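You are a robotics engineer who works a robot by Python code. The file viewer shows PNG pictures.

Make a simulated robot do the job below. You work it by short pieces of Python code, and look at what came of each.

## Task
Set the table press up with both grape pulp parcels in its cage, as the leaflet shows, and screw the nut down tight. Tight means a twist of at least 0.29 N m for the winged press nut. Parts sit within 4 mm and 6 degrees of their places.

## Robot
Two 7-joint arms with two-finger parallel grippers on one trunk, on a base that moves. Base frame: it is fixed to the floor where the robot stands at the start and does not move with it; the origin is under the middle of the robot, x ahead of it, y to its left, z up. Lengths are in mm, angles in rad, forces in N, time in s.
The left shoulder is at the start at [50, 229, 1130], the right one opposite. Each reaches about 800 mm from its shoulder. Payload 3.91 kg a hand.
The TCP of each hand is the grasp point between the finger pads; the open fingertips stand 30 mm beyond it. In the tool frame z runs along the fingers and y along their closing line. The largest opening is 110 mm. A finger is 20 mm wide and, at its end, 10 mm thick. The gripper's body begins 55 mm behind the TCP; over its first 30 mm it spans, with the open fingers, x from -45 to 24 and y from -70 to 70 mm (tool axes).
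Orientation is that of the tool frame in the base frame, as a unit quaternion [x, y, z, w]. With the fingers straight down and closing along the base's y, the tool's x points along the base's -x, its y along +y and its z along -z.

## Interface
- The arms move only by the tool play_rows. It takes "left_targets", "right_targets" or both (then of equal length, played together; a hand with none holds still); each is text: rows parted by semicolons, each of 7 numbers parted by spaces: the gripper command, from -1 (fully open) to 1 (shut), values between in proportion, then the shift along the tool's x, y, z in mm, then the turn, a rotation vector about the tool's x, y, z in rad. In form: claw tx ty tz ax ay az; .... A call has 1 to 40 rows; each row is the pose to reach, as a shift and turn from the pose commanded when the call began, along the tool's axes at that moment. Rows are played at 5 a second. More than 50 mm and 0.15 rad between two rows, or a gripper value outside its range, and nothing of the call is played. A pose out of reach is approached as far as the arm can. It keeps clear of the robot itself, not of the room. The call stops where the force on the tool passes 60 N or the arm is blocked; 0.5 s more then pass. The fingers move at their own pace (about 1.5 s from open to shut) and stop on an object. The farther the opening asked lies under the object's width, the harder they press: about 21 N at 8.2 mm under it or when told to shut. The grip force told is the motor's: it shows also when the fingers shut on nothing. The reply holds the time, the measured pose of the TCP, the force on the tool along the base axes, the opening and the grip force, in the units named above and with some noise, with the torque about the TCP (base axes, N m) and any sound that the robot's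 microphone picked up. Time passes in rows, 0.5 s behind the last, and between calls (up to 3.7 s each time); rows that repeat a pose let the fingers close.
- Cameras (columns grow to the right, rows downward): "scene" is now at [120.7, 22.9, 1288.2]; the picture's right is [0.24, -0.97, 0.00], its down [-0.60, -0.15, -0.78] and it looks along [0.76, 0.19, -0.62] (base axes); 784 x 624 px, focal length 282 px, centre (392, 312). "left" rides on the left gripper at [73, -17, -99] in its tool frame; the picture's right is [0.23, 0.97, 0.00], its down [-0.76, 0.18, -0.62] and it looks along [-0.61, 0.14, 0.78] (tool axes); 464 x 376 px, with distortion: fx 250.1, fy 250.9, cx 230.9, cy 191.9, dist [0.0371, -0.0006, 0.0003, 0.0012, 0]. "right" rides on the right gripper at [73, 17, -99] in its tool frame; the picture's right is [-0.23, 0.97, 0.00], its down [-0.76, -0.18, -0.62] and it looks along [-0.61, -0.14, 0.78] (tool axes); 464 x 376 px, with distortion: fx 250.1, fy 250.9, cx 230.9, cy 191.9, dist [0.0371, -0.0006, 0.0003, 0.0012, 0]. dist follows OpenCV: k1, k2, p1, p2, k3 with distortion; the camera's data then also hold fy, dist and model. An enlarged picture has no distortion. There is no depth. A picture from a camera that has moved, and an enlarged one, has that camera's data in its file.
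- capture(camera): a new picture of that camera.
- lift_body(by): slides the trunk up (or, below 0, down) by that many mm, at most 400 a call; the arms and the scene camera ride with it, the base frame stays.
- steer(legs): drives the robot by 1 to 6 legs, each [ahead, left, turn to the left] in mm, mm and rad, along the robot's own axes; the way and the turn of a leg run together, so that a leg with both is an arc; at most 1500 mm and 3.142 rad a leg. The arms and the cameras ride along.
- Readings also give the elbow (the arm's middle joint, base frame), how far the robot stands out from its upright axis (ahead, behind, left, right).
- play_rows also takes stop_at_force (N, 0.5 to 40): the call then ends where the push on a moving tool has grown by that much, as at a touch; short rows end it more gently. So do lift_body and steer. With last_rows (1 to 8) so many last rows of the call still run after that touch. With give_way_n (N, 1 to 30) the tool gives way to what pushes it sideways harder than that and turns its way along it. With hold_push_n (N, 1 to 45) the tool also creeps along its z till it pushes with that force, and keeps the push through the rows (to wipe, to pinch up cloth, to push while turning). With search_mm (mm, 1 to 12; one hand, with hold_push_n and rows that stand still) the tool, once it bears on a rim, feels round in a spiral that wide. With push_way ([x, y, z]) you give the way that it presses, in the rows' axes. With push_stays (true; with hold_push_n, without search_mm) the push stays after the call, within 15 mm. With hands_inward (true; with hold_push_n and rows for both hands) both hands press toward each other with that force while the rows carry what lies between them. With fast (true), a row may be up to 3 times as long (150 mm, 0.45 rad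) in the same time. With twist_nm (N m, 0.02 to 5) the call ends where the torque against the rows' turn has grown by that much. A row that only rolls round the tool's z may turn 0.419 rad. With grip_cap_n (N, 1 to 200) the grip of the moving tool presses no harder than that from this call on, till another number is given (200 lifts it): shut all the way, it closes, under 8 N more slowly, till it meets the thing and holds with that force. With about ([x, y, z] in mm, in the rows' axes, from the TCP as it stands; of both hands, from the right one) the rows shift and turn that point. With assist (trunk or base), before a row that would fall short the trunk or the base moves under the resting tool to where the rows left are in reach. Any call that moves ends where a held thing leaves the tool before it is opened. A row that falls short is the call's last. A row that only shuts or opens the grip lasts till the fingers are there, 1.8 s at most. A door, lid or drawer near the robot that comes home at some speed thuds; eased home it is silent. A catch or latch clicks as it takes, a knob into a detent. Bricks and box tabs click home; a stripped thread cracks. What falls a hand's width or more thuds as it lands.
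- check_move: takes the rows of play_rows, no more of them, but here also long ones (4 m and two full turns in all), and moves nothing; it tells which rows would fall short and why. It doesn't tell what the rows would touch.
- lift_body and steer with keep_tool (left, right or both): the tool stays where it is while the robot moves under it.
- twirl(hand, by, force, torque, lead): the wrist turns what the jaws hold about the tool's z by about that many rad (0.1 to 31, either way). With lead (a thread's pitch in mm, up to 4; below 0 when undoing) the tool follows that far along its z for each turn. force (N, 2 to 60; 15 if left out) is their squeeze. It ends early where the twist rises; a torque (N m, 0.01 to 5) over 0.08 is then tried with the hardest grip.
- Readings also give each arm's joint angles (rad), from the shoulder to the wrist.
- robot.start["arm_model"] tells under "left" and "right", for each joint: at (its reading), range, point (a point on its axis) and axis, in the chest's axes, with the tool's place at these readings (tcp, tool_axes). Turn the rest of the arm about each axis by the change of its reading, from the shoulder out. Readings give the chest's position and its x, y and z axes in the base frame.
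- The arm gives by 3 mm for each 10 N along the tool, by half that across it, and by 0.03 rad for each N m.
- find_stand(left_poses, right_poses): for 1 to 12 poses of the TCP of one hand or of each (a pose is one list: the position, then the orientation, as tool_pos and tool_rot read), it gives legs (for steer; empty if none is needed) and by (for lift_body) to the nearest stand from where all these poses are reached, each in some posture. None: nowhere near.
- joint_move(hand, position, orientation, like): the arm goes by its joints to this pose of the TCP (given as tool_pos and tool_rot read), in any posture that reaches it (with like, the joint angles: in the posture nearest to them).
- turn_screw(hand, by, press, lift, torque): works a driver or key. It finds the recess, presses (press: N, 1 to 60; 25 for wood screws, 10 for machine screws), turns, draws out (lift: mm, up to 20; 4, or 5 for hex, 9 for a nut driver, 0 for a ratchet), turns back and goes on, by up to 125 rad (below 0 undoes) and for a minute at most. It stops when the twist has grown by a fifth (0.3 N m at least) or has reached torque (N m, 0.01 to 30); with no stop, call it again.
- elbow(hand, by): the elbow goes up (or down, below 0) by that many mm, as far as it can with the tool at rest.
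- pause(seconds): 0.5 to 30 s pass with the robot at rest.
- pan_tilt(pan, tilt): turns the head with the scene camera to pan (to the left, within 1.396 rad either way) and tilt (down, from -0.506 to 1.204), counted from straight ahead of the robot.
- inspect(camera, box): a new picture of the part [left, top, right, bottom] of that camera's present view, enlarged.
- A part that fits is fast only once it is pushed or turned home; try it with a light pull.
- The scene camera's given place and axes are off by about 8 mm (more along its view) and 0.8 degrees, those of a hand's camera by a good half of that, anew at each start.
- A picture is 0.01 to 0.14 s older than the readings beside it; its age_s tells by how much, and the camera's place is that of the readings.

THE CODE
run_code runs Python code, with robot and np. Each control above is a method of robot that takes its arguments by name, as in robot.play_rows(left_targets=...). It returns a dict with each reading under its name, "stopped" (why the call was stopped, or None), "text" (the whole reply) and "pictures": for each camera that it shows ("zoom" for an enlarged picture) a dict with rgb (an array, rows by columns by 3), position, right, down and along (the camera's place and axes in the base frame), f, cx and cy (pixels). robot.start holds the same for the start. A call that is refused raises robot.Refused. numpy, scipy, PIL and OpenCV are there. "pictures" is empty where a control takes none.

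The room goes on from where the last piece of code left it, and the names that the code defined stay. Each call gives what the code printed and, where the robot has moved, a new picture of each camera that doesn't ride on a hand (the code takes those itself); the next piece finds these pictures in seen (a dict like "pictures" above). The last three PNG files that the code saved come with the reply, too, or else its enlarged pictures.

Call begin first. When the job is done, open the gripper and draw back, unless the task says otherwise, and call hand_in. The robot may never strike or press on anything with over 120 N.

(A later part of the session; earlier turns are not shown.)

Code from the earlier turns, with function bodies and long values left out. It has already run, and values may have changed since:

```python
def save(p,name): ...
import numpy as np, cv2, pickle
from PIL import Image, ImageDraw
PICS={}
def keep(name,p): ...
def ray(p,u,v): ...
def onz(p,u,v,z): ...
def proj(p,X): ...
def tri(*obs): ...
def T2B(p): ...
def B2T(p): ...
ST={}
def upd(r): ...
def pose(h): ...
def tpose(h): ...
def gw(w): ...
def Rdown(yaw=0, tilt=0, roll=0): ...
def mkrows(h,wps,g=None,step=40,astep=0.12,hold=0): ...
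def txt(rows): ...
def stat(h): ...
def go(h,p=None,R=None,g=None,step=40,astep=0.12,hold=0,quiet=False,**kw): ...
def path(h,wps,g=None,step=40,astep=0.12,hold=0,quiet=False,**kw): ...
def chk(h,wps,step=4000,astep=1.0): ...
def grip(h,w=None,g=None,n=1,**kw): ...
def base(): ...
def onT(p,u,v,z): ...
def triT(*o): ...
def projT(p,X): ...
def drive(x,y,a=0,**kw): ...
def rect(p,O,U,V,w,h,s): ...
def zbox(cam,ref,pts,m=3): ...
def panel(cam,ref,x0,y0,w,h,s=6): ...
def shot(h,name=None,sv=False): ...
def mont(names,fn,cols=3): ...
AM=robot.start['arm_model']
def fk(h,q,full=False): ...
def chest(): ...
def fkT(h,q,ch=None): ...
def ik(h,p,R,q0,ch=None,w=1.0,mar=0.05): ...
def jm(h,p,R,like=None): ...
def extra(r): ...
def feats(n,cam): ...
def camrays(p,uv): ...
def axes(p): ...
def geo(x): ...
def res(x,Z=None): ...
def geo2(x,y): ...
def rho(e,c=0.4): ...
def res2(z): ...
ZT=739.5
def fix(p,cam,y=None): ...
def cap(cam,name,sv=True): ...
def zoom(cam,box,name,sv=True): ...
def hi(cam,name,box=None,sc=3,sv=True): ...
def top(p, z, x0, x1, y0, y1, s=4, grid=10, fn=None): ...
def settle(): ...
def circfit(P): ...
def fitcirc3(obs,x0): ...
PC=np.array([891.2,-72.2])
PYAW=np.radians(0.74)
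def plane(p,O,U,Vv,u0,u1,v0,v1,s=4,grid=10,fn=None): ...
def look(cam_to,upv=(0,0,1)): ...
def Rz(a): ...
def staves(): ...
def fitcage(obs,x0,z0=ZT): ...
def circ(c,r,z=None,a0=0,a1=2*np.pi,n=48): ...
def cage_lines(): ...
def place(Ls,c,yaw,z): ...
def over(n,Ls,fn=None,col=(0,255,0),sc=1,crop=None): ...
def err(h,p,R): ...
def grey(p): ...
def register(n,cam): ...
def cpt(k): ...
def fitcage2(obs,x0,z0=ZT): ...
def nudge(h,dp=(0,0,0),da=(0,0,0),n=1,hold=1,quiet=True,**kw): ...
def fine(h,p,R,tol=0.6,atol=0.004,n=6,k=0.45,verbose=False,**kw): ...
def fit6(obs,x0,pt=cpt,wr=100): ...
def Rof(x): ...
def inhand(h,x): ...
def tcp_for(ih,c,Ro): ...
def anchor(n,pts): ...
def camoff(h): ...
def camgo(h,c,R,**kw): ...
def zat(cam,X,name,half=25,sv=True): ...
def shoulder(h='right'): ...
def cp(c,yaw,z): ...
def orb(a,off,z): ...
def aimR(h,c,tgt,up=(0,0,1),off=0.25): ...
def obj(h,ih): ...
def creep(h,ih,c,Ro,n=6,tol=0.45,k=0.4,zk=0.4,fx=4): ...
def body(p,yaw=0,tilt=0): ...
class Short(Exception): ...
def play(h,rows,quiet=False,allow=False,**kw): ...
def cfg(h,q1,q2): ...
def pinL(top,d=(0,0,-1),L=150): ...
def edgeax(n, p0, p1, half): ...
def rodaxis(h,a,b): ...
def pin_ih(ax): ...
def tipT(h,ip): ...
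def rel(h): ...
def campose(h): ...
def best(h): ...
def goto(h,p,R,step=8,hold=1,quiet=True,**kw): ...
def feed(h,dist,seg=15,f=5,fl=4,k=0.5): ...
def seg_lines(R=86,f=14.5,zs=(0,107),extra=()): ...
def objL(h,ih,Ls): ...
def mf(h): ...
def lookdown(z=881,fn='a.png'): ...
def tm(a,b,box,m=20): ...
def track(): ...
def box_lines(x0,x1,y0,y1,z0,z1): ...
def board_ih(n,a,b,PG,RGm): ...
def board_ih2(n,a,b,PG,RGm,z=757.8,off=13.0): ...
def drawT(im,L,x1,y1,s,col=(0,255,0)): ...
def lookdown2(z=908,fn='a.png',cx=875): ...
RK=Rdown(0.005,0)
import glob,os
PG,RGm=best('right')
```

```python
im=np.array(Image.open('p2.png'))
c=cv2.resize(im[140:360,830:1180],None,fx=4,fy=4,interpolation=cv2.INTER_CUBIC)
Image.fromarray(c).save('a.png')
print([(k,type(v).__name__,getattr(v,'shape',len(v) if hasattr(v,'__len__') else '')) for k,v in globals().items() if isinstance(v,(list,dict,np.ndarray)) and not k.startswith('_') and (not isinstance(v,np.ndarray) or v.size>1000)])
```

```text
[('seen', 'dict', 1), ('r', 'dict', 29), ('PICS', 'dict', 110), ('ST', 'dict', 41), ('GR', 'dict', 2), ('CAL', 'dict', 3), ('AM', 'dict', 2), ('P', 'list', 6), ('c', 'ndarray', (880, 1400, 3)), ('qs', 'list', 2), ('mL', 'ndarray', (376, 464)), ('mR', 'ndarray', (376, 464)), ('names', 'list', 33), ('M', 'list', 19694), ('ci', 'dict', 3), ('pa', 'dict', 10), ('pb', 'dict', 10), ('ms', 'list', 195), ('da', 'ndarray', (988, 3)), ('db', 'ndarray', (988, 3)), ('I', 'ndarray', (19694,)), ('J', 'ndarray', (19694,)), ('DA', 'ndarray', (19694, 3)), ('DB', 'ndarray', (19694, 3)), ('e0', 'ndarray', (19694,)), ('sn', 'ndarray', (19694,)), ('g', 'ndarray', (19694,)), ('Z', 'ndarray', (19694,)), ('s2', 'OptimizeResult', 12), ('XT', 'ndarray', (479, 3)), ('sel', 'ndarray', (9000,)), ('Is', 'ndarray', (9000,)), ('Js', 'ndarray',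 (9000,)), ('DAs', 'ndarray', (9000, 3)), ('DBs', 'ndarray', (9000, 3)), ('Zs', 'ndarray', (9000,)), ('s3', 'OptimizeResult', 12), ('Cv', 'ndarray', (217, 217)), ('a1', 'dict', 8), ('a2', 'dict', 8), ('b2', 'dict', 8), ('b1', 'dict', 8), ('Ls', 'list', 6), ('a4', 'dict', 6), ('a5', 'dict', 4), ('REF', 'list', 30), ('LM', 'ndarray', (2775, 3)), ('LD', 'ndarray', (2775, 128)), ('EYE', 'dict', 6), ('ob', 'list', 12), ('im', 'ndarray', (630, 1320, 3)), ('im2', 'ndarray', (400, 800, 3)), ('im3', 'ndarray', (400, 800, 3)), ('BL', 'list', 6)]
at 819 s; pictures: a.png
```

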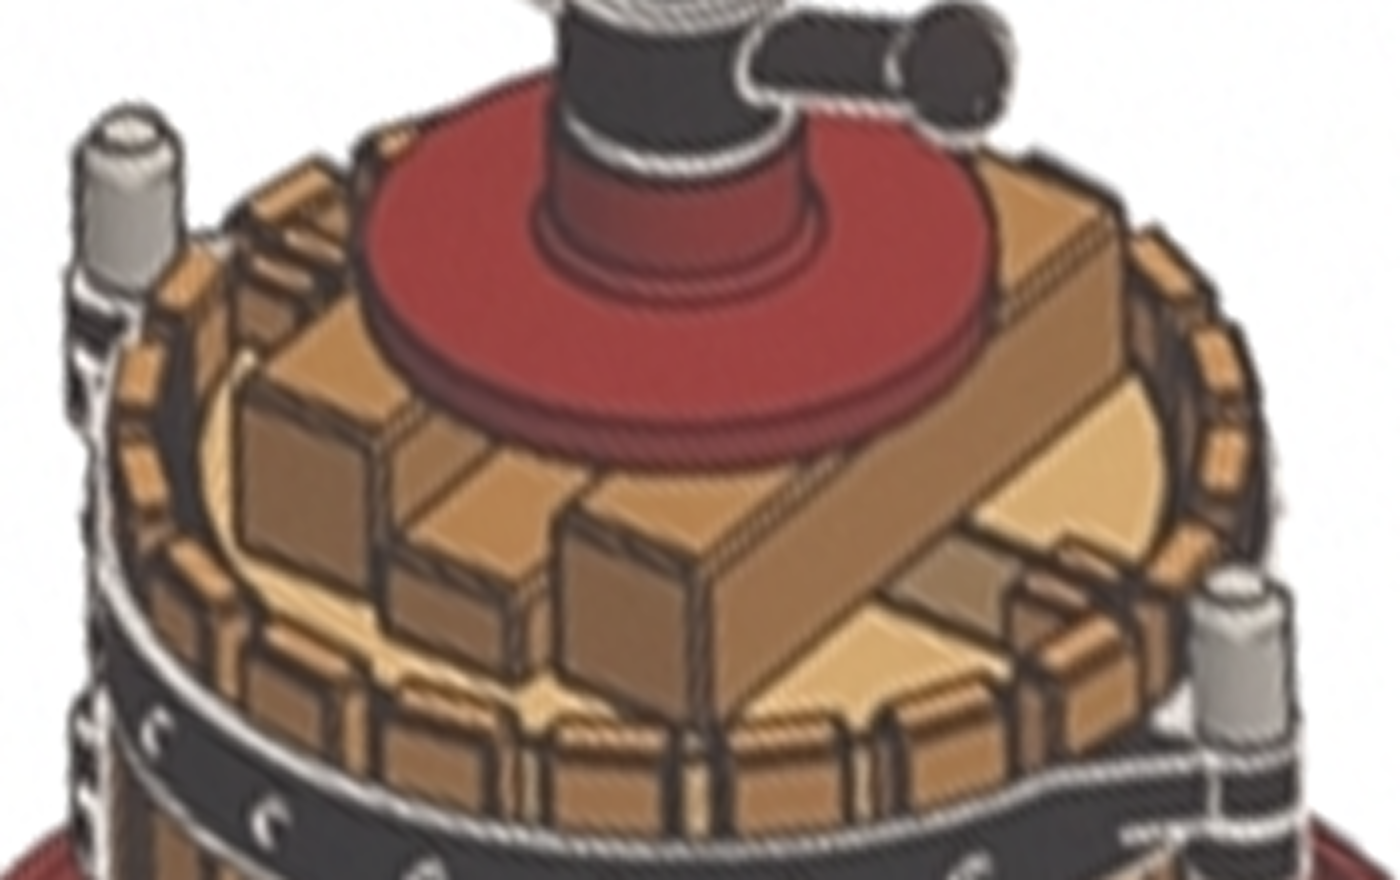

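```python
def blk_ih(n,eL,eR,sL,sR,PG,RGm,z=769.7):
    # eL,eR: far-end side corners ; sL,sR: points on the two long edges near the picture top
    a,b,c,d=[onT(n,*uv,z) for uv in (eL,eR,sL,sR)]
    u1=(a-c)/np.linalg.norm(a-c); u2=(b-d)/np.linalg.norm(b-d); u=(u1+u2)/2; u/=np.linalg.norm(u)
    yaw=np.arctan2(u[1],u[0]); cen=(a+b)/2-u*63.3; print('w',np.linalg.norm(a-b).round(1),'cen',cen.round(1),'yaw',np.degrees(yaw).round(2))
    ih=(RGm.T@(np.r_[cen[:2],ZT]-PG),RGm.T@Rz(yaw)); print(ih[0]); return ih
IHB=blk_ih('Be',(294,659),(439,638),(80,15),(340,15),PG,RGm)
cB=np.r_[PC,908.3]+Rz(PYAW)@[0,-34,0]
pT,RTt=tcp_for(IHB,cB,Rz(PYAW)); print(pT,RTt.round(3))
path('right',[([835,-285,900],RK),([860,-285,1010],RK)],quiet=True); base()
go('right',[pT[0],-125,1010],RTt,step=25,hold=2); base(); print(ST['right_joint angles'])
goto('right',pT+[0,0,28],RTt,step=6,hold=2,stop_at_force=3)
hi('right','Bg',(100,0,440,250),sc=3)
hi('scene','S1',(300,235,410,335),sc=6)
```

```text
w 31.6 cen [ 808.1 -278.   769.7] yaw -0.25
[27.26  -0.347 50.869]
[ 918.611 -105.174  959.313] [[-1.    -0.023  0.005]
 [-0.023  1.    -0.001]
 [-0.005 -0.001 -1.   ]]
base T [ 214.9 -113.5] hd 0.998 chest z 1192.1 out [415.0, 295.0, 572.0, 684.0] travel [-411.0, 92.0] elb [-126.  297. 1271.] [ 613. -430. 1290.]
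right t 822.6 p [ 919.9 -125.7 1009.3] z [ 0.005  0.008 -1.   ] yaw 0.021 w 31.5 gf 21.7 F [ 0.1  0.1 -0.2] M [ 0.04  0.01 -0.01] stop: None
base T [ 214.9 -113.6] hd 0.998 chest z 1192.1 out [431.0, 295.0, 572.0, 651.0] travel [-411.0, 92.0] elb [-126.  297. 1271.] [ 708. -342. 1184.]
[0.792, 1.541, -0.744, 1.412, 1.541, -1.609, 0.84]
  goto right [ 917.9 -106.1  986.8] err [0.7 0.9 0.5] [ 0.003 -0.002 -0.   ] F [ 0.1  1.  -0.9]
at 824 s; pictures: scene, Bg.png, S1.png
```

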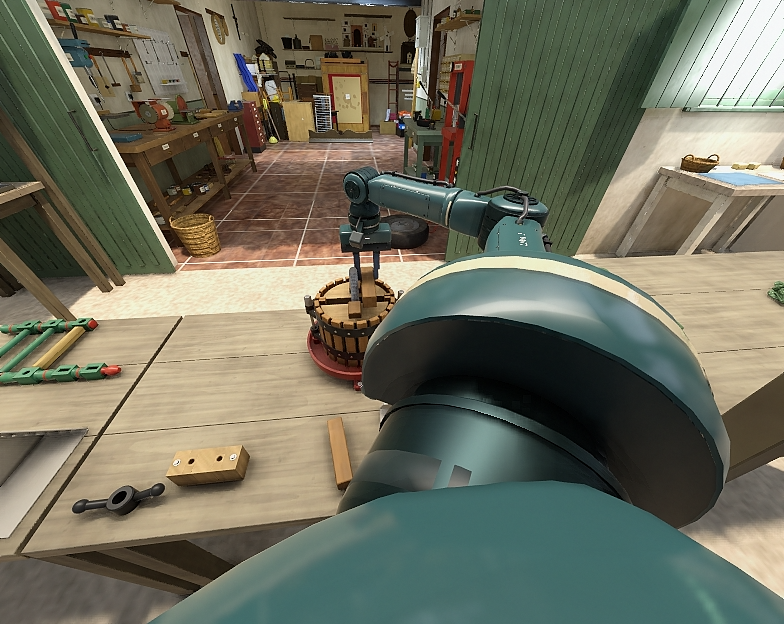

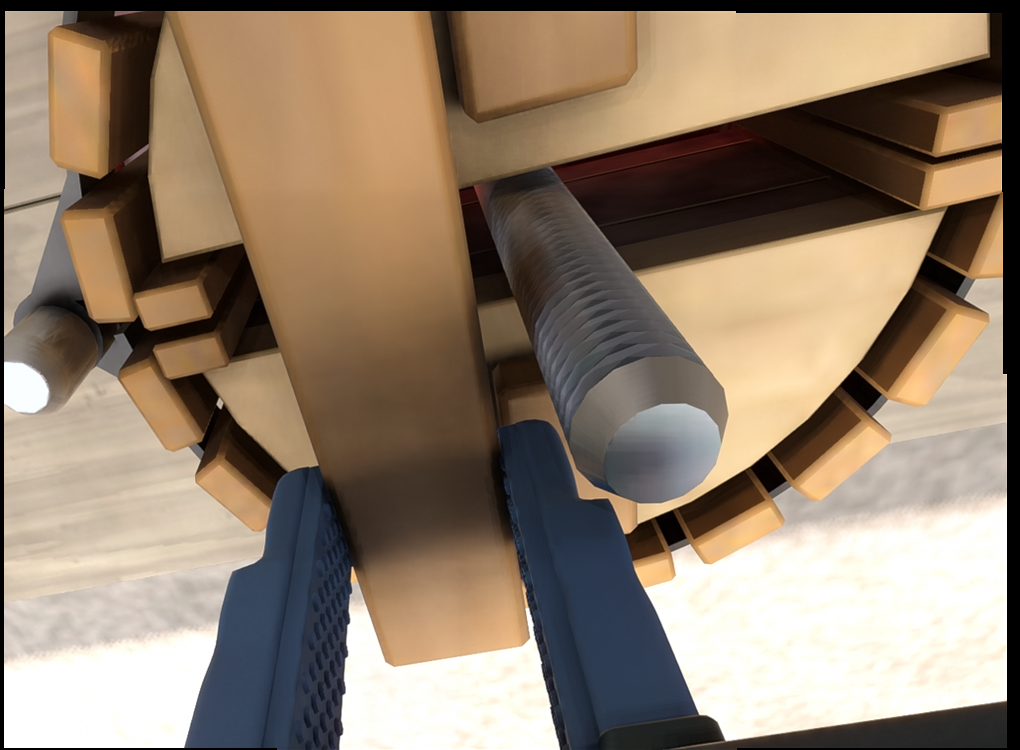

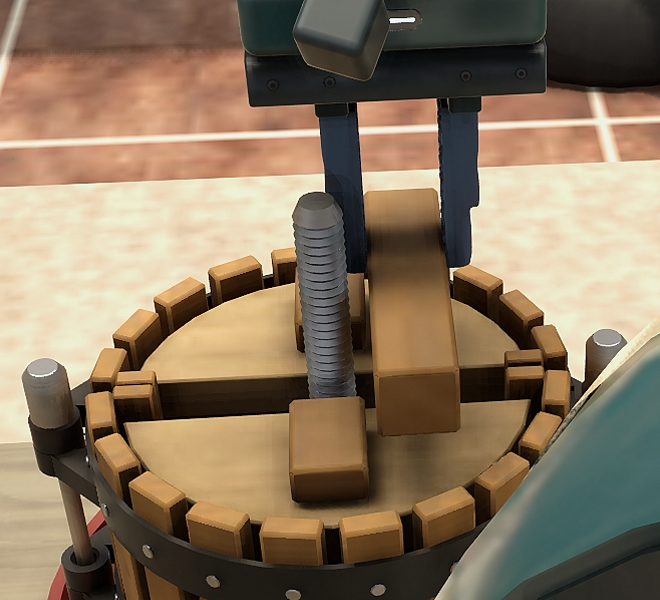

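```python
def blk_rel(n,sp,px,dz):
    # dz: block-top chamfer height relative to camera (constant in hand)
    cz=B2T(PICS[n]['position'])[2]; z=cz+dz
    a,b,c,d=[onT(n,*uv,z) for uv in px]
    u=((a-c)/np.linalg.norm(a-c)+(b-d)/np.linalg.norm(b-d))/2; u/=np.linalg.norm(u); cen=(a+b)/2-u*63.3
    S=onT(n,*sp,1001); rel=Rz(-PYAW)@(cen-S)
    print('S',S.round(1),'rel',rel[:2].round(1),'yaw',(np.degrees(np.arctan2(u[1],u[0])-PYAW)).round(2),'w',np.linalg.norm(a-b).round(1),'top z',round(z+1.5,1)); return rel
DZ=769.7-B2T(PICS['Be']['position'])[2]
PX=[(384,659),(529,638),(168,15),(430,15)]
blk_rel('Bg',(663,453),PX,DZ)
feed('right',21,seg=7,f=3)
hi('right','Bh',(100,0,440,250),sc=3)
hi('scene','S1',(300,235,410,335),sc=6)
```

```text
S [ 891.2  -72.2 1001. ] rel [ -1.6 -34.2] yaw 0.05 w 31.5 top z 967.8
7 [ 919.  -105.2  979.9] [-0.3  0.2 -0.7] [-0.02 -0.03 -0.01]
14 [ 918.5 -105.1  972.6] [ 0.1  0.  -0.8] [-0.   -0.07  0.  ]
21 [ 919.3 -105.8  965.7] [ 0.4 -0.1 -0.9] [-0.   -0.06 -0.02]
at 828 s; pictures: scene, Bh.png, S1.png
```

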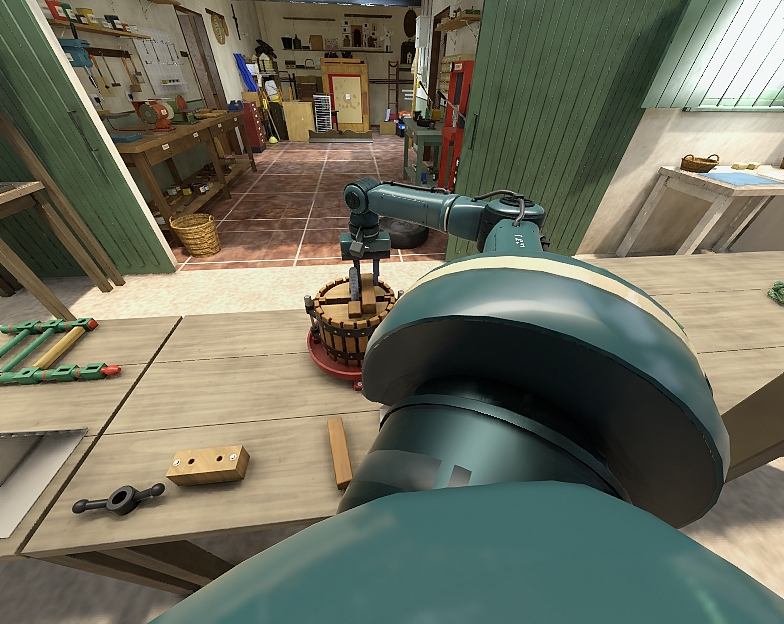

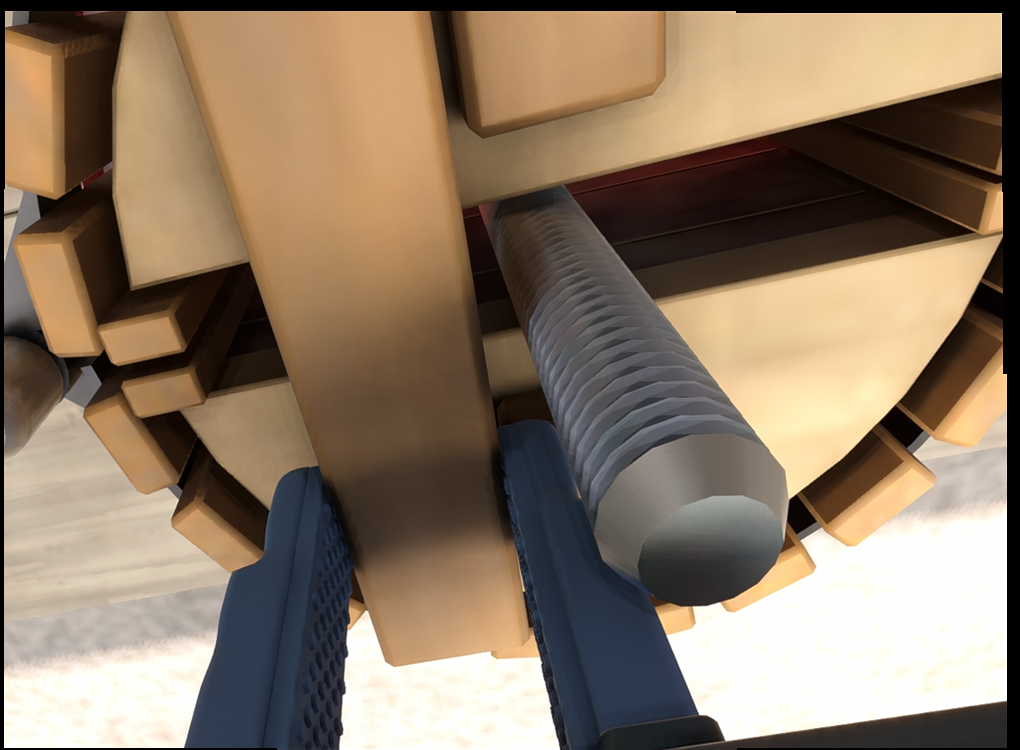

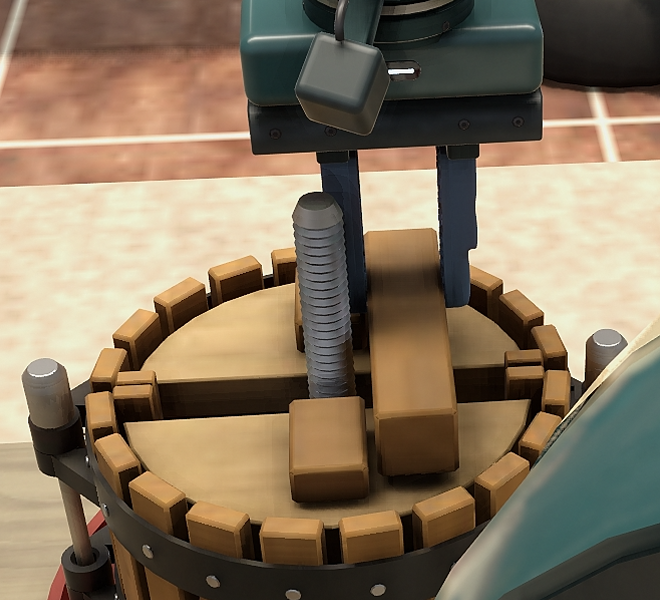

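```python
rel=blk_rel('Bh',(710,550),PX,DZ)
d=np.clip(Rz(PYAW)@np.array([-rel[0],-34-rel[1],0]),-1.5,1.5)*0.7; print(d)
nudge('right',d,hold=2)
r=nudge('right',[0,0,-9],n=9,hold=1,stop_at_force=2.5); nudge('right',hold=3); print(best('right')[0].round(1),mf('right'))
hi('right','Bh',(100,0,440,250),sc=3)
hi('scene','S1',(300,235,410,335),sc=6)
```

```text
S [ 891.7  -72.7 1001. ] rel [ -0.3 -33.3] yaw 0.1 w 31.5 top z 947.0
[ 0.2   -0.502  0.   ]
right t 830.5 p [ 919.7 -105.   962. ] z [ 0.006 -0.003 -1.   ] yaw 0.023 w 31.5 gf 21.0 F [-1.5 -0.9  0.4] M [ 0.04 -0.02  0.03] stop: stopped in row 6 (right hand): the force on the tool changed by as much as was asked; the commanded pose now lies on the row's line, as far along as the tool got
  >> stopped in row 6 (right hand): the force on the tool changed by as much as was asked; the commanded pose now lies on the row's line, as far along as the tool got
[ 918.8 -105.2  961.7] [-0.2 -0.1  0.3]
at 831 s; pictures: scene, Bh.png, S1.png
```

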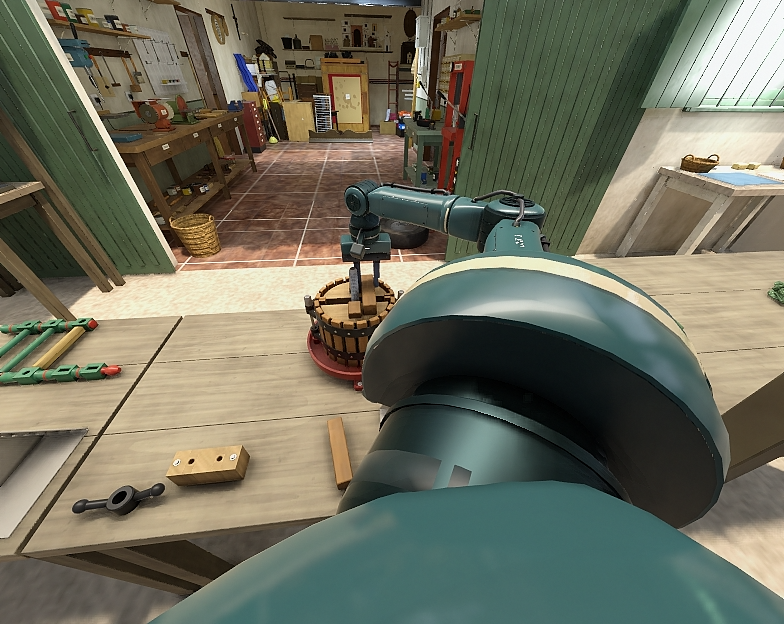

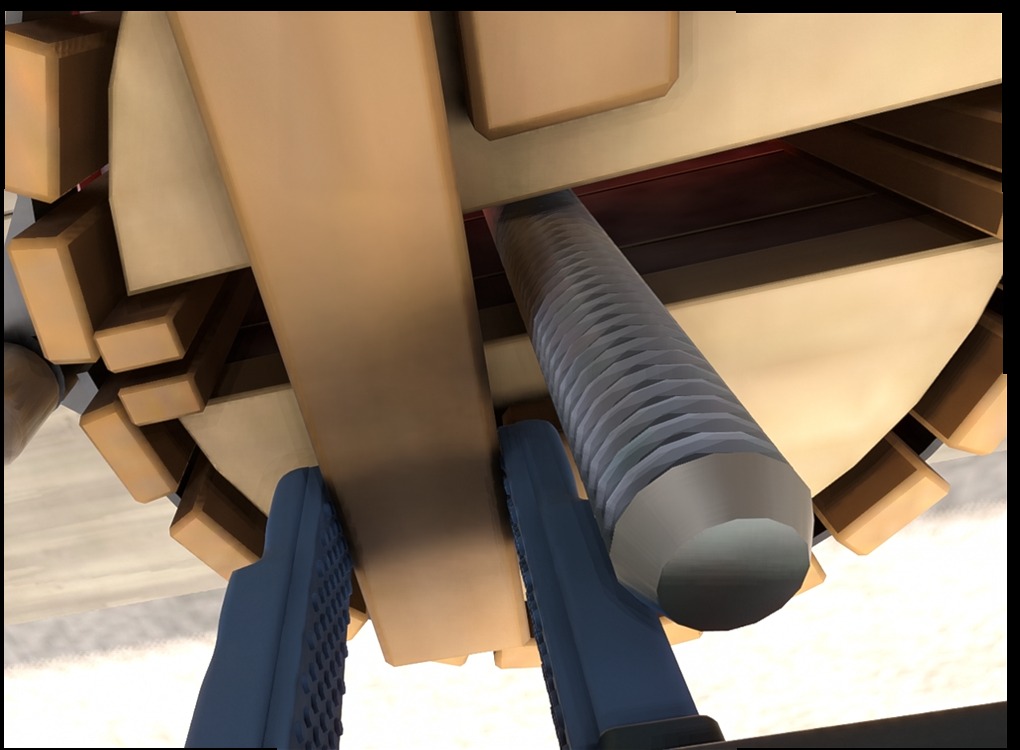

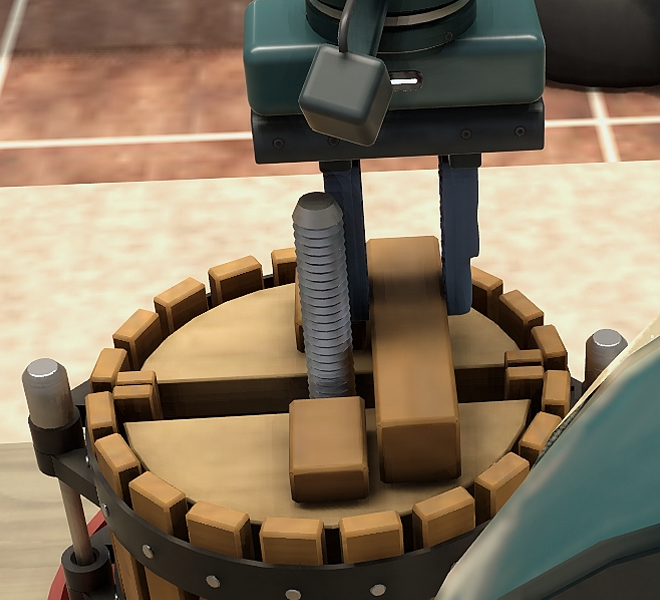

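```python
rel=blk_rel('Bh',(733,575),PX,DZ)
nudge('right',[0,0,-0.4],hold=2); print(mf('right'))
grip('right',36,n=2); grip('right',41,n=2)
nudge('right',[0,0,25],n=5,hold=1,stop_at_force=4)
go('right',[920,-105,1060],RTt,quiet=True)
lookdown2(942,cx=865); base()
```

```text
S [ 889.9  -71.7 1001. ] rel [  0.4 -33.8] yaw 0.07 w 31.5 top z 942.0
[-0.3 -0.5 -0.1]
right t 832.9 p [ 919.8 -105.1  962. ] z [ 0.004 -0.004 -1.   ] yaw 0.023 w 36.6 gf 0.1 F [-0.1 -0.3 -0.4] M [0.02 0.01 0.  ] stop: None
right t 833.7 p [ 919.8 -105.1  961.9] z [ 0.004 -0.004 -1.   ] yaw 0.023 w 41.4 gf 0.1 F [ 0.3 -1.1  0.3] M [0.01 0.01 0.01] stop: None
base T [ 214.9 -113.6] hd 0.998 chest z 1192.3 out [501.0, 295.0, 572.0, 649.0] travel [-412.0, 91.0] elb [-126.  297. 1269.] [ 738. -246. 1244.]
at 837 s; pictures: scene, a.png
```

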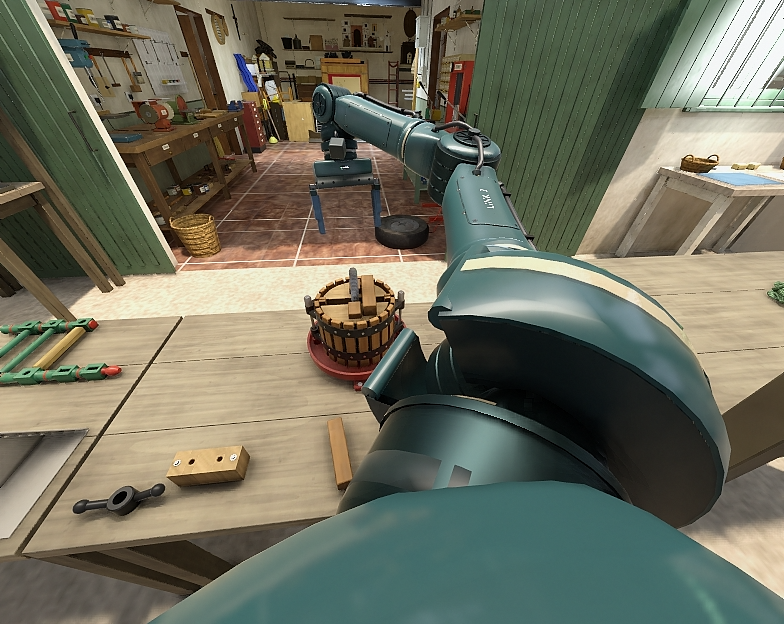

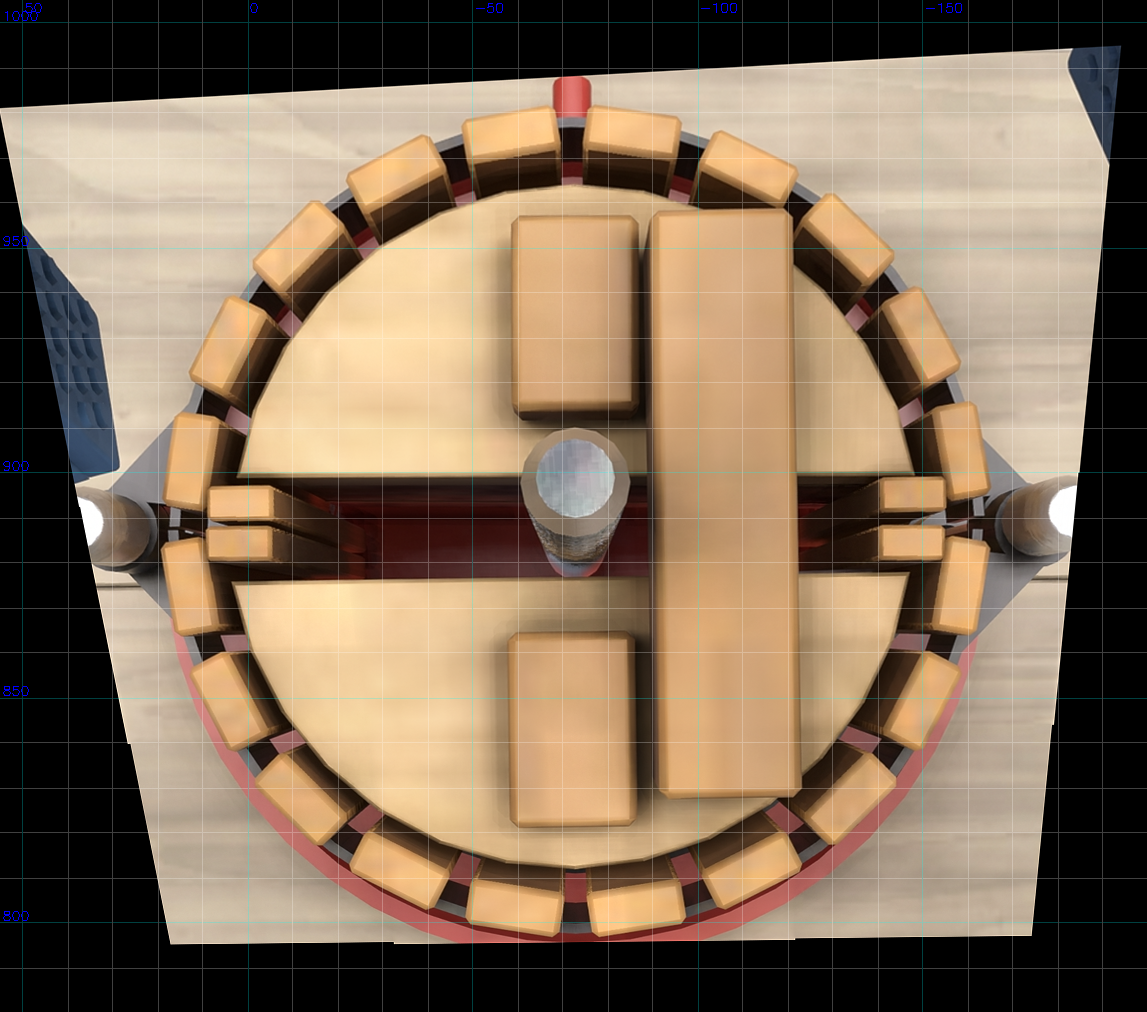

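```python
R1=Rdown(0.21,0)
def swivel(h,p,R,n=60):
    lo,hi_=np.array(AM[h]['range']).T; out=[]
    rng=np.random.default_rng(0)
    for i in range(n):
        q0=np.array(ST[h+'_joint angles'])+rng.normal(0,0.7,7)
        q,e1,e2=ik(h,np.array(p,float),R,q0,w=0.5)
        if e1<1 and e2<0.01: out.append((fkT(h,q)[2][3],q))
    out.sort(key=lambda t:t[0][2])
    for e,q in out[::max(1,len(out)//14)]: print(e.round(),q.round(2))
swivel('right',[612,-25,791],R1)
chk('right',[([800,-40,1080],R1),([660,-10,1060],R1),([612,-25,900],R1),([612,-25,791],R1)])
```

```text
[ 509. -298.  908.] [-0.23  0.39 -0.02  2.15  0.39 -1.88  1.03]
[ 705. -295. 1075.] [ 0.43  1.19 -1.09  2.15  0.91 -1.29  1.75]
[ 722. -276. 1104.] [ 0.78  1.22 -1.49  2.15  0.95 -1.19  1.83]
[ 724. -273. 1108.] [ 0.83  1.22 -1.55  2.15  0.95 -1.17  1.84]
[ 728. -266. 1118.] [ 0.96  1.22 -1.7   2.15  0.97 -1.13  1.87]
[ 733. -258. 1128.] [ 1.09  1.21 -1.84  2.15  0.98 -1.1   1.9 ]
[ 733. -257. 1130.] [ 1.11  1.21 -1.86  2.15  0.98 -1.09  1.91]
[ 735. -252. 1136.] [ 1.18  1.2  -1.94  2.15  0.98 -1.07  1.92]
[ 736. -249. 1139.] [ 1.21  1.2  -1.99  2.15  0.99 -1.05  1.93]
[ 738. -243. 1145.] [ 1.28  1.18 -2.07  2.15  0.99 -1.03  1.95]
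[ 740. -236. 1153.] [ 1.36  1.16 -2.16  2.15  1.   -1.    1.98]
[ 741. -235. 1154.] [ 1.37  1.16 -2.17  2.15  1.   -0.99  1.98]
[ 743. -224. 1164.] [ 1.47  1.13 -2.29  2.15  1.01 -0.95  2.01]
[ 745. -212. 1176.] [ 1.56  1.09 -2.41  2.15  1.01 -0.9   2.05]
[ 745. -205. 1181.] [ 1.6   1.07 -2.46  2.15  1.01 -0.88  2.07]
every row is in reach
at 837 s; pictures: scene
```

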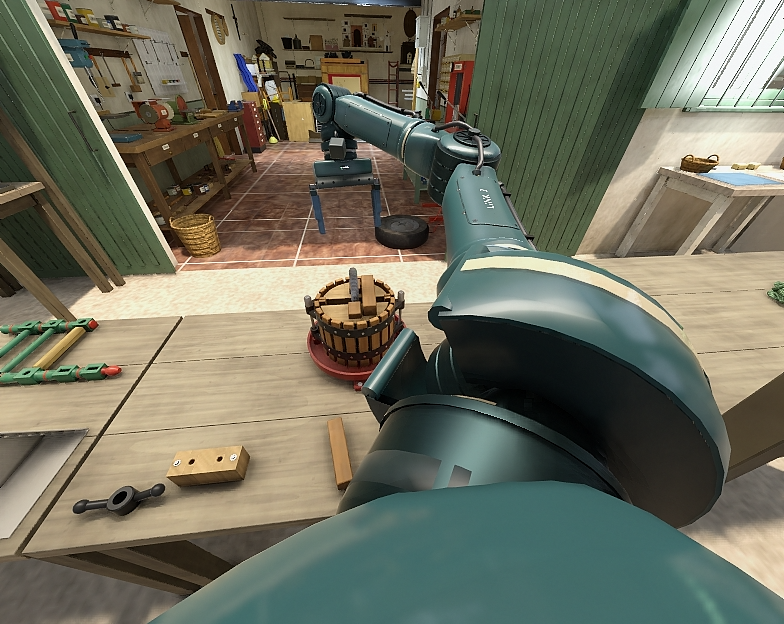

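```python
go('right',[780,-20,1080],R1,g=gw(52),quiet=True); base(); print(ST['right_joint angles'])
go('right',[680,10,1040],R1,quiet=True); base(); print(ST['right_joint angles'])
r=upd(robot.elbow(hand='right',by=60)); base(); print(ST['right_joint angles'])
go('right',[600,10,1000],R1,step=25,hold=2,stop_at_force=8); base(); print(ST['right_joint angles'])
hi('right','Ca',(0,0,400,260),sc=2.5)
```

```text
base T [ 214.9 -113.5] hd 0.998 chest z 1192.3 out [440.0, 295.0, 572.0, 593.0] travel [-412.0, 91.0] elb [-126.  297. 1269.] [ 721. -308. 1216.]
[1.997, 1.422, -1.782, 1.881, 1.691, -1.752, 1.25]
base T [ 214.9 -113.5] hd 0.998 chest z 1196.6 out [415.0, 295.0, 573.0, 592.0] travel [-412.0, 91.0] elb [-129.  298. 1273.] [ 729. -286. 1220.]
[1.909, 1.349, -1.826, 2.15, 1.674, -1.597, 1.578]
base T [ 214.9 -113.6] hd 0.998 chest z 1196.7 out [415.0, 295.0, 573.0, 589.0] travel [-416.0, 87.0] elb [-129.  297. 1274.] [ 722. -285. 1279.]
[2.508, 1.237, -2.517, 2.149, 1.78, -1.398, 1.543]
right t 845.6 p [ 599.3    8.6 1001.4] z [-0.002 -0.002 -1.   ] yaw 0.214 w 52.0 gf 0.1 F [0.6 0.3 0.4] M [-0.02  0.    0.04] stop: None
base T [ 214.9 -113.5] hd 0.998 chest z 1195.7 out [414.0, 295.0, 573.0, 577.0] travel [-416.0, 87.0] elb [-127.  299. 1270.] [ 731. -252. 1265.]
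[2.211, 1.173, -2.3, 2.381, 1.646, -1.316, 1.894]
at 846 s; pictures: scene, Ca.png
```

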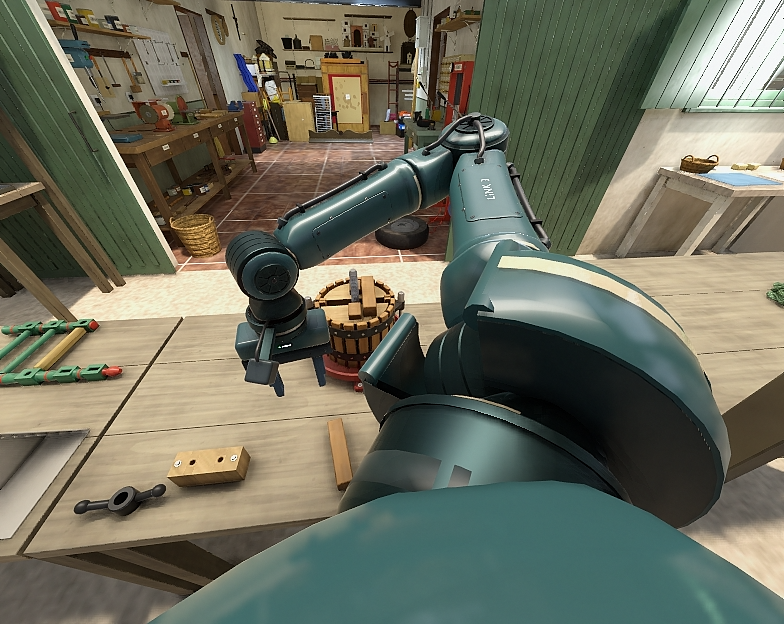

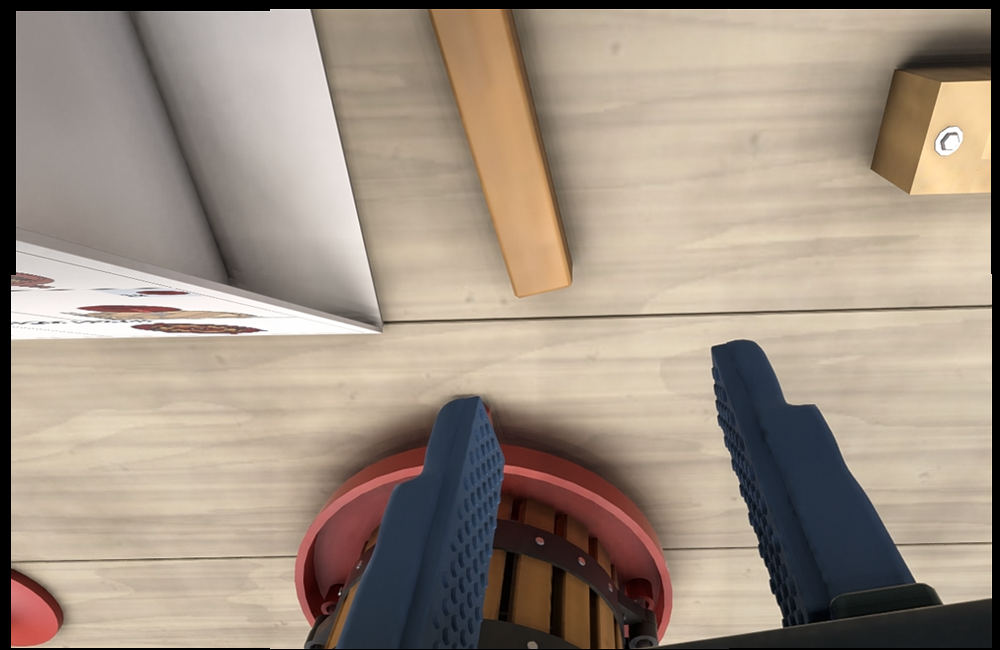

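```python
for uv in [(382,331),(313,12)]: print('stand',onT('Ca',*uv,741).round(1))
for uv in [(514,293),(572,284),(429,12),(513,12)]: print('blk',onT('Ca',*uv,769.7).round(1))
go('right',[610,20,900],R1,step=20,hold=2,stop_at_force=6); base(); print(ST['right_joint angles'])
hi('right','Cb',(0,0,400,260),sc=2.5)
hi('scene','S1',(230,250,430,500),sc=3)
```

```text
stand [ 686.6 -120.   741. ]
stand [ 529.9 -117.6  741. ]
blk [652.5 -33.8 769.7]
blk [648.2  -2.3 769.7]
blk [530.2 -59.2 769.7]
blk [530.9 -24.  769.7]
right t 850.3 p [611.6  19.2 899.6] z [ 0.002  0.    -1.   ] yaw 0.208 w 52.0 gf 0.1 F [ 0.1  0.7 -0.5] M [-0.03  0.04  0.01] stop: None
base T [ 214.9 -113.5] hd 0.998 chest z 1193.1 out [414.0, 295.0, 572.0, 573.0] travel [-416.0, 87.0] elb [-131.  297. 1270.] [ 742. -226. 1203.]
[1.712, 1.15, -2.142, 2.257, 1.321, -1.197, 1.929]
at 850 s; pictures: scene, Cb.png, S1.png
```

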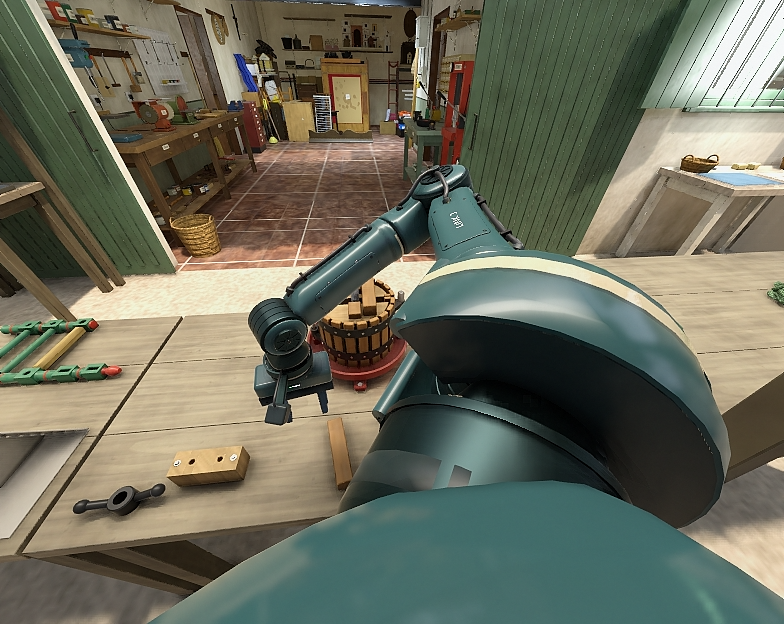

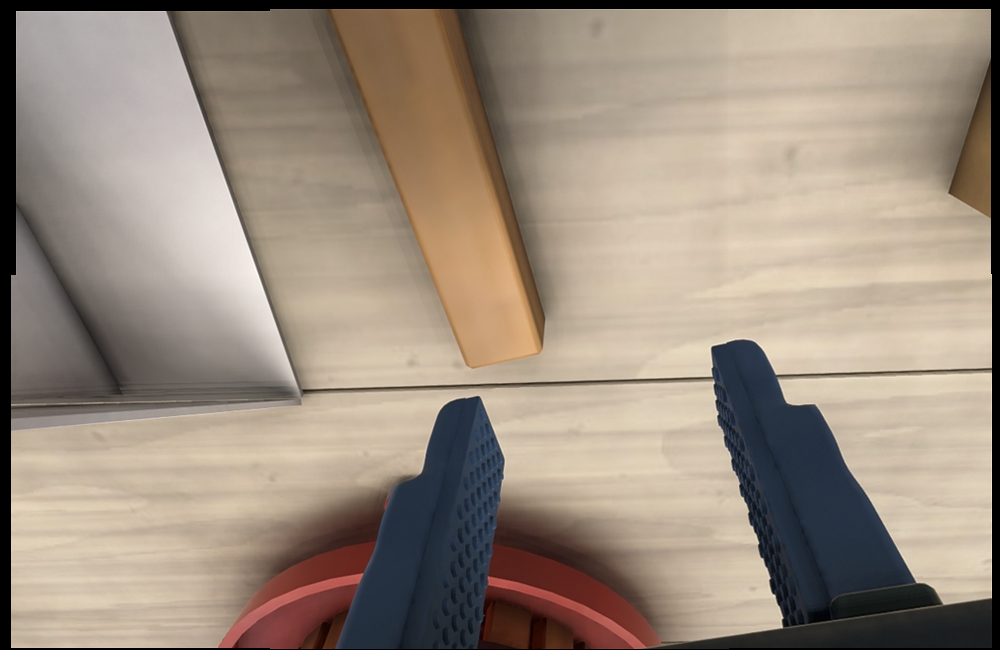

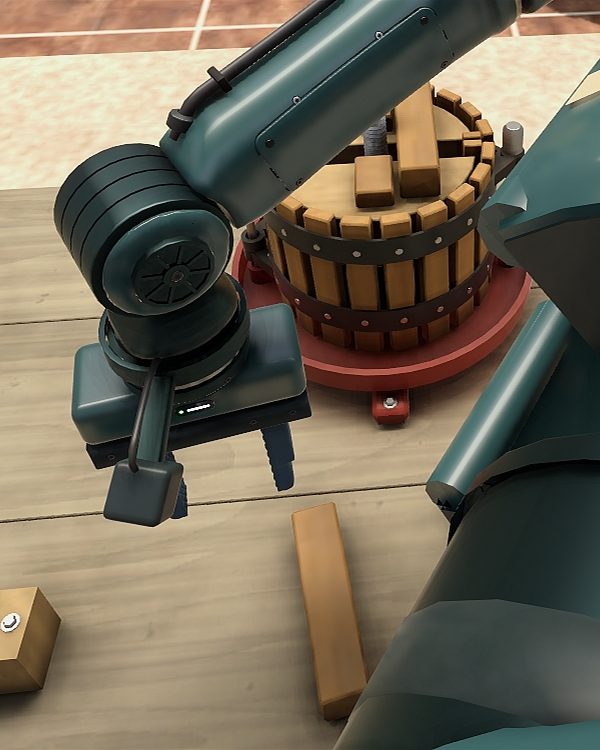

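```python
a,b,c,d=[onT('Cb',*uv,769.7) for uv in [(467,363),(541,349),(331,12),(446,12)]]
print(a.round(1),b.round(1),c.round(1),d.round(1))
u=((a-c)/np.linalg.norm(a-c)+(b-d)/np.linalg.norm(b-d))/2; yaw1=np.arctan2(u[1],u[0]); cen=(a+b)/2-u*63.3; print(cen,yaw1)
R1=Rdown(yaw1,0); g1=cen+u*27
go('right',[g1[0],g1[1]+10,860],R1,step=15,hold=1,stop_at_force=5)
goto('right',[g1[0],g1[1],812],R1,step=8,hold=2,stop_at_force=4); base()
hi('right','Cc',(100,0,440,250),sc=3)
hi('scene','S1',(260,300,430,500),sc=4)
```

```text
[652.9 -32.2 769.7] [647.5  -2.1 769.7] [539.3 -55.6 769.7] [540.2 -22.6 769.7]
[588.097 -29.474 769.7  ] 0.19616350913453773
right t 852.8 p [615.9 -13.  858.8] z [ 0.004 -0.002 -1.   ] yaw 0.199 w 52.0 gf 0.0 F [ 0.7 -0.3 -0.6] M [0.02 0.02 0.02] stop: None
  goto right [613.5 -23.9 812.5] err [ 1.1 -0.4 -0.5] [-0.002 -0.006  0.006] F [ 0.9 -0.3  0. ]
base T [ 214.9 -113.5] hd 0.998 chest z 1203.2 out [414.0, 295.0, 574.0, 580.0] travel [-422.0, 81.0] elb [-128.  297. 1273.] [ 739. -242. 1166.]
at 855 s; pictures: scene, Cc.png, S1.png
```

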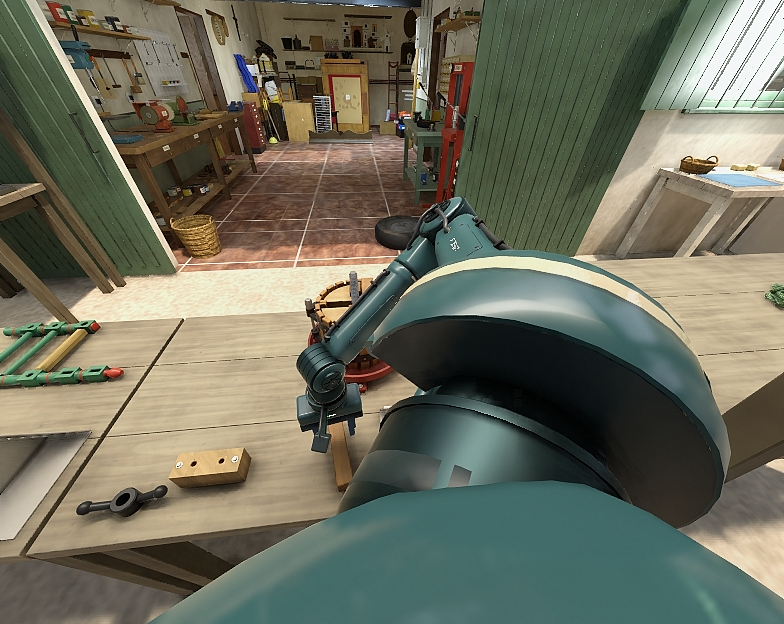

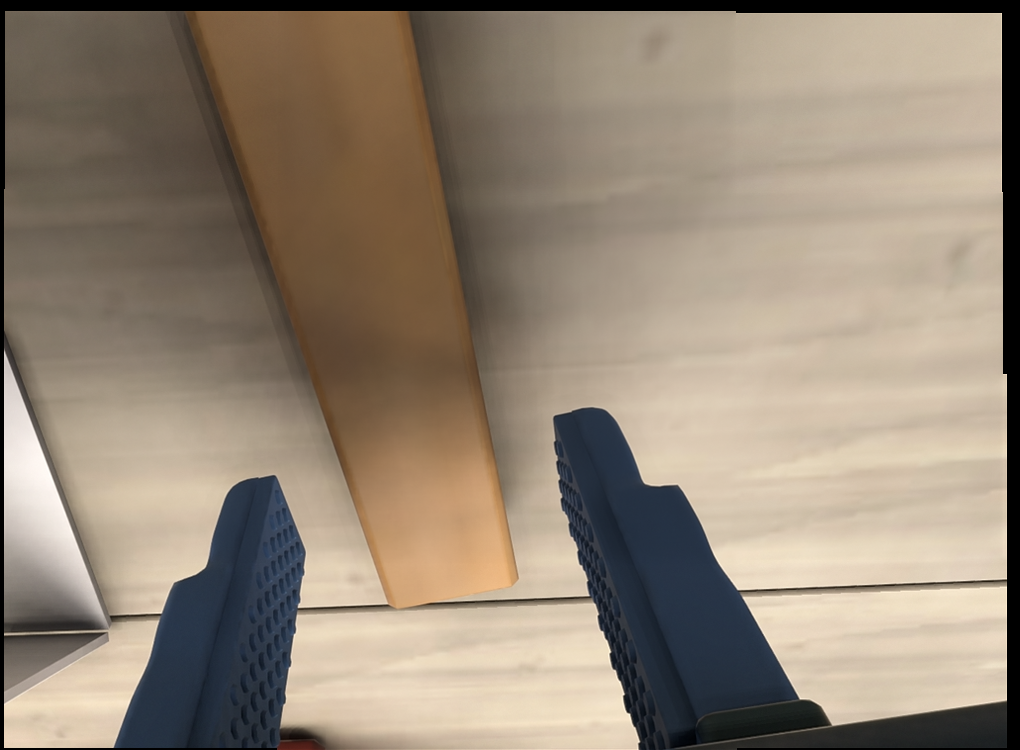

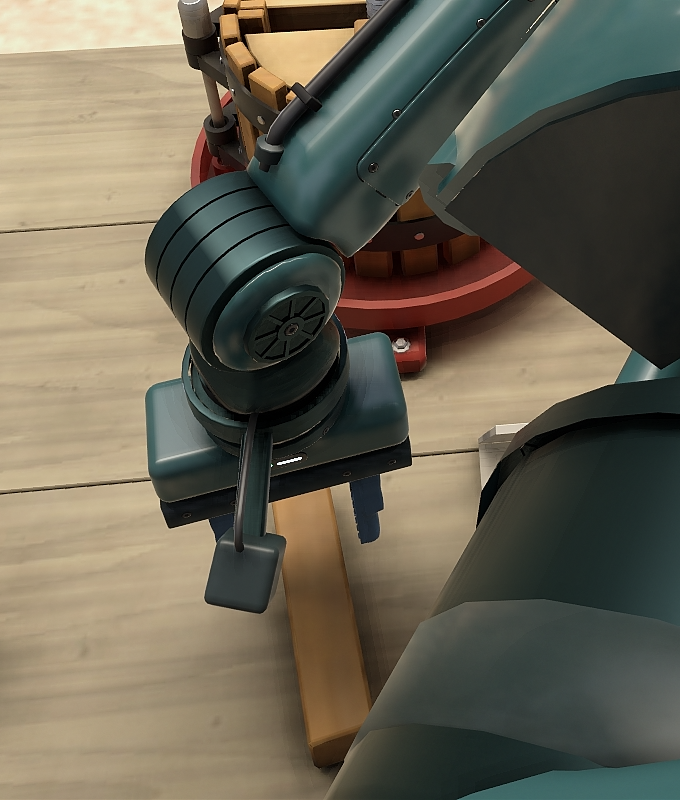

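```python
p,R=best('right')
ih=blk_ih('Cc',(389,602),(518,579),(188,15),(410,15),p,R)
d=R@np.array([ih[0][0]-27,ih[0][1],0]); dy=np.arctan2((R@ih[1])[1,0],(R@ih[1])[0,0])-np.arctan2(-R[0,1],R[1,1]); print(d,dy)
nudge('right',[d[0],d[1],790.8-p[2]],[0,0,dy],n=6,hold=2,stop_at_force=3); print(best('right')[0].round(1),ST['stopped']); base()
grip('right',36,n=2); grip('right',g=1,n=2); nudge('right',hold=3); print(mf('right'))
PG,RGm=best('right'); print(PG.round(1))
hi('right','Ce',(130,0,380,240),sc=3,sv=False)
nudge('right',[0,0,30],n=5,hold=3); print(mf('right'),ST['right_grip_width'])
hi('right','Cf',(130,0,380,240),sc=3,sv=False)
Image.fromarray(np.hstack([PICS['Ce']['rgb'],PICS['Cf']['rgb']])).save('a.png')
```

```text
w 31.1 cen [586.5 -29.7 769.7] yaw 11.75
[27.221 -0.82  73.13 ]
[-0.062 -0.847 -0.001] 0.014757754731132028
[613.9 -24.5 789.3] None
base T [ 214.9 -113.5] hd 0.998 chest z 1203.2 out [414.0, 295.0, 574.0, 575.0] travel [-422.0, 81.0] elb [-128.  297. 1273.] [ 738. -236. 1155.]
right t 857.9 p [614.3 -24.3 790. ] z [-0.004 -0.    -1.   ] yaw 0.210 w 36.1 gf 0.0 F [0.4 0.1 0.4] M [-0.02 -0.01 -0.04] stop: None
right t 858.7 p [614.3 -24.3 790. ] z [-0.004 -0.    -1.   ] yaw 0.210 w 31.3 gf 21.1 F [-0.   0.3  0.3] M [ 0.   -0.05  0.  ] stop: None
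[0.1 0.1 0.1]
[613.6 -24.5 789.4]
[ 0.  -0.3 -1. ] 31.3
at 861 s; pictures: scene, a.png
```

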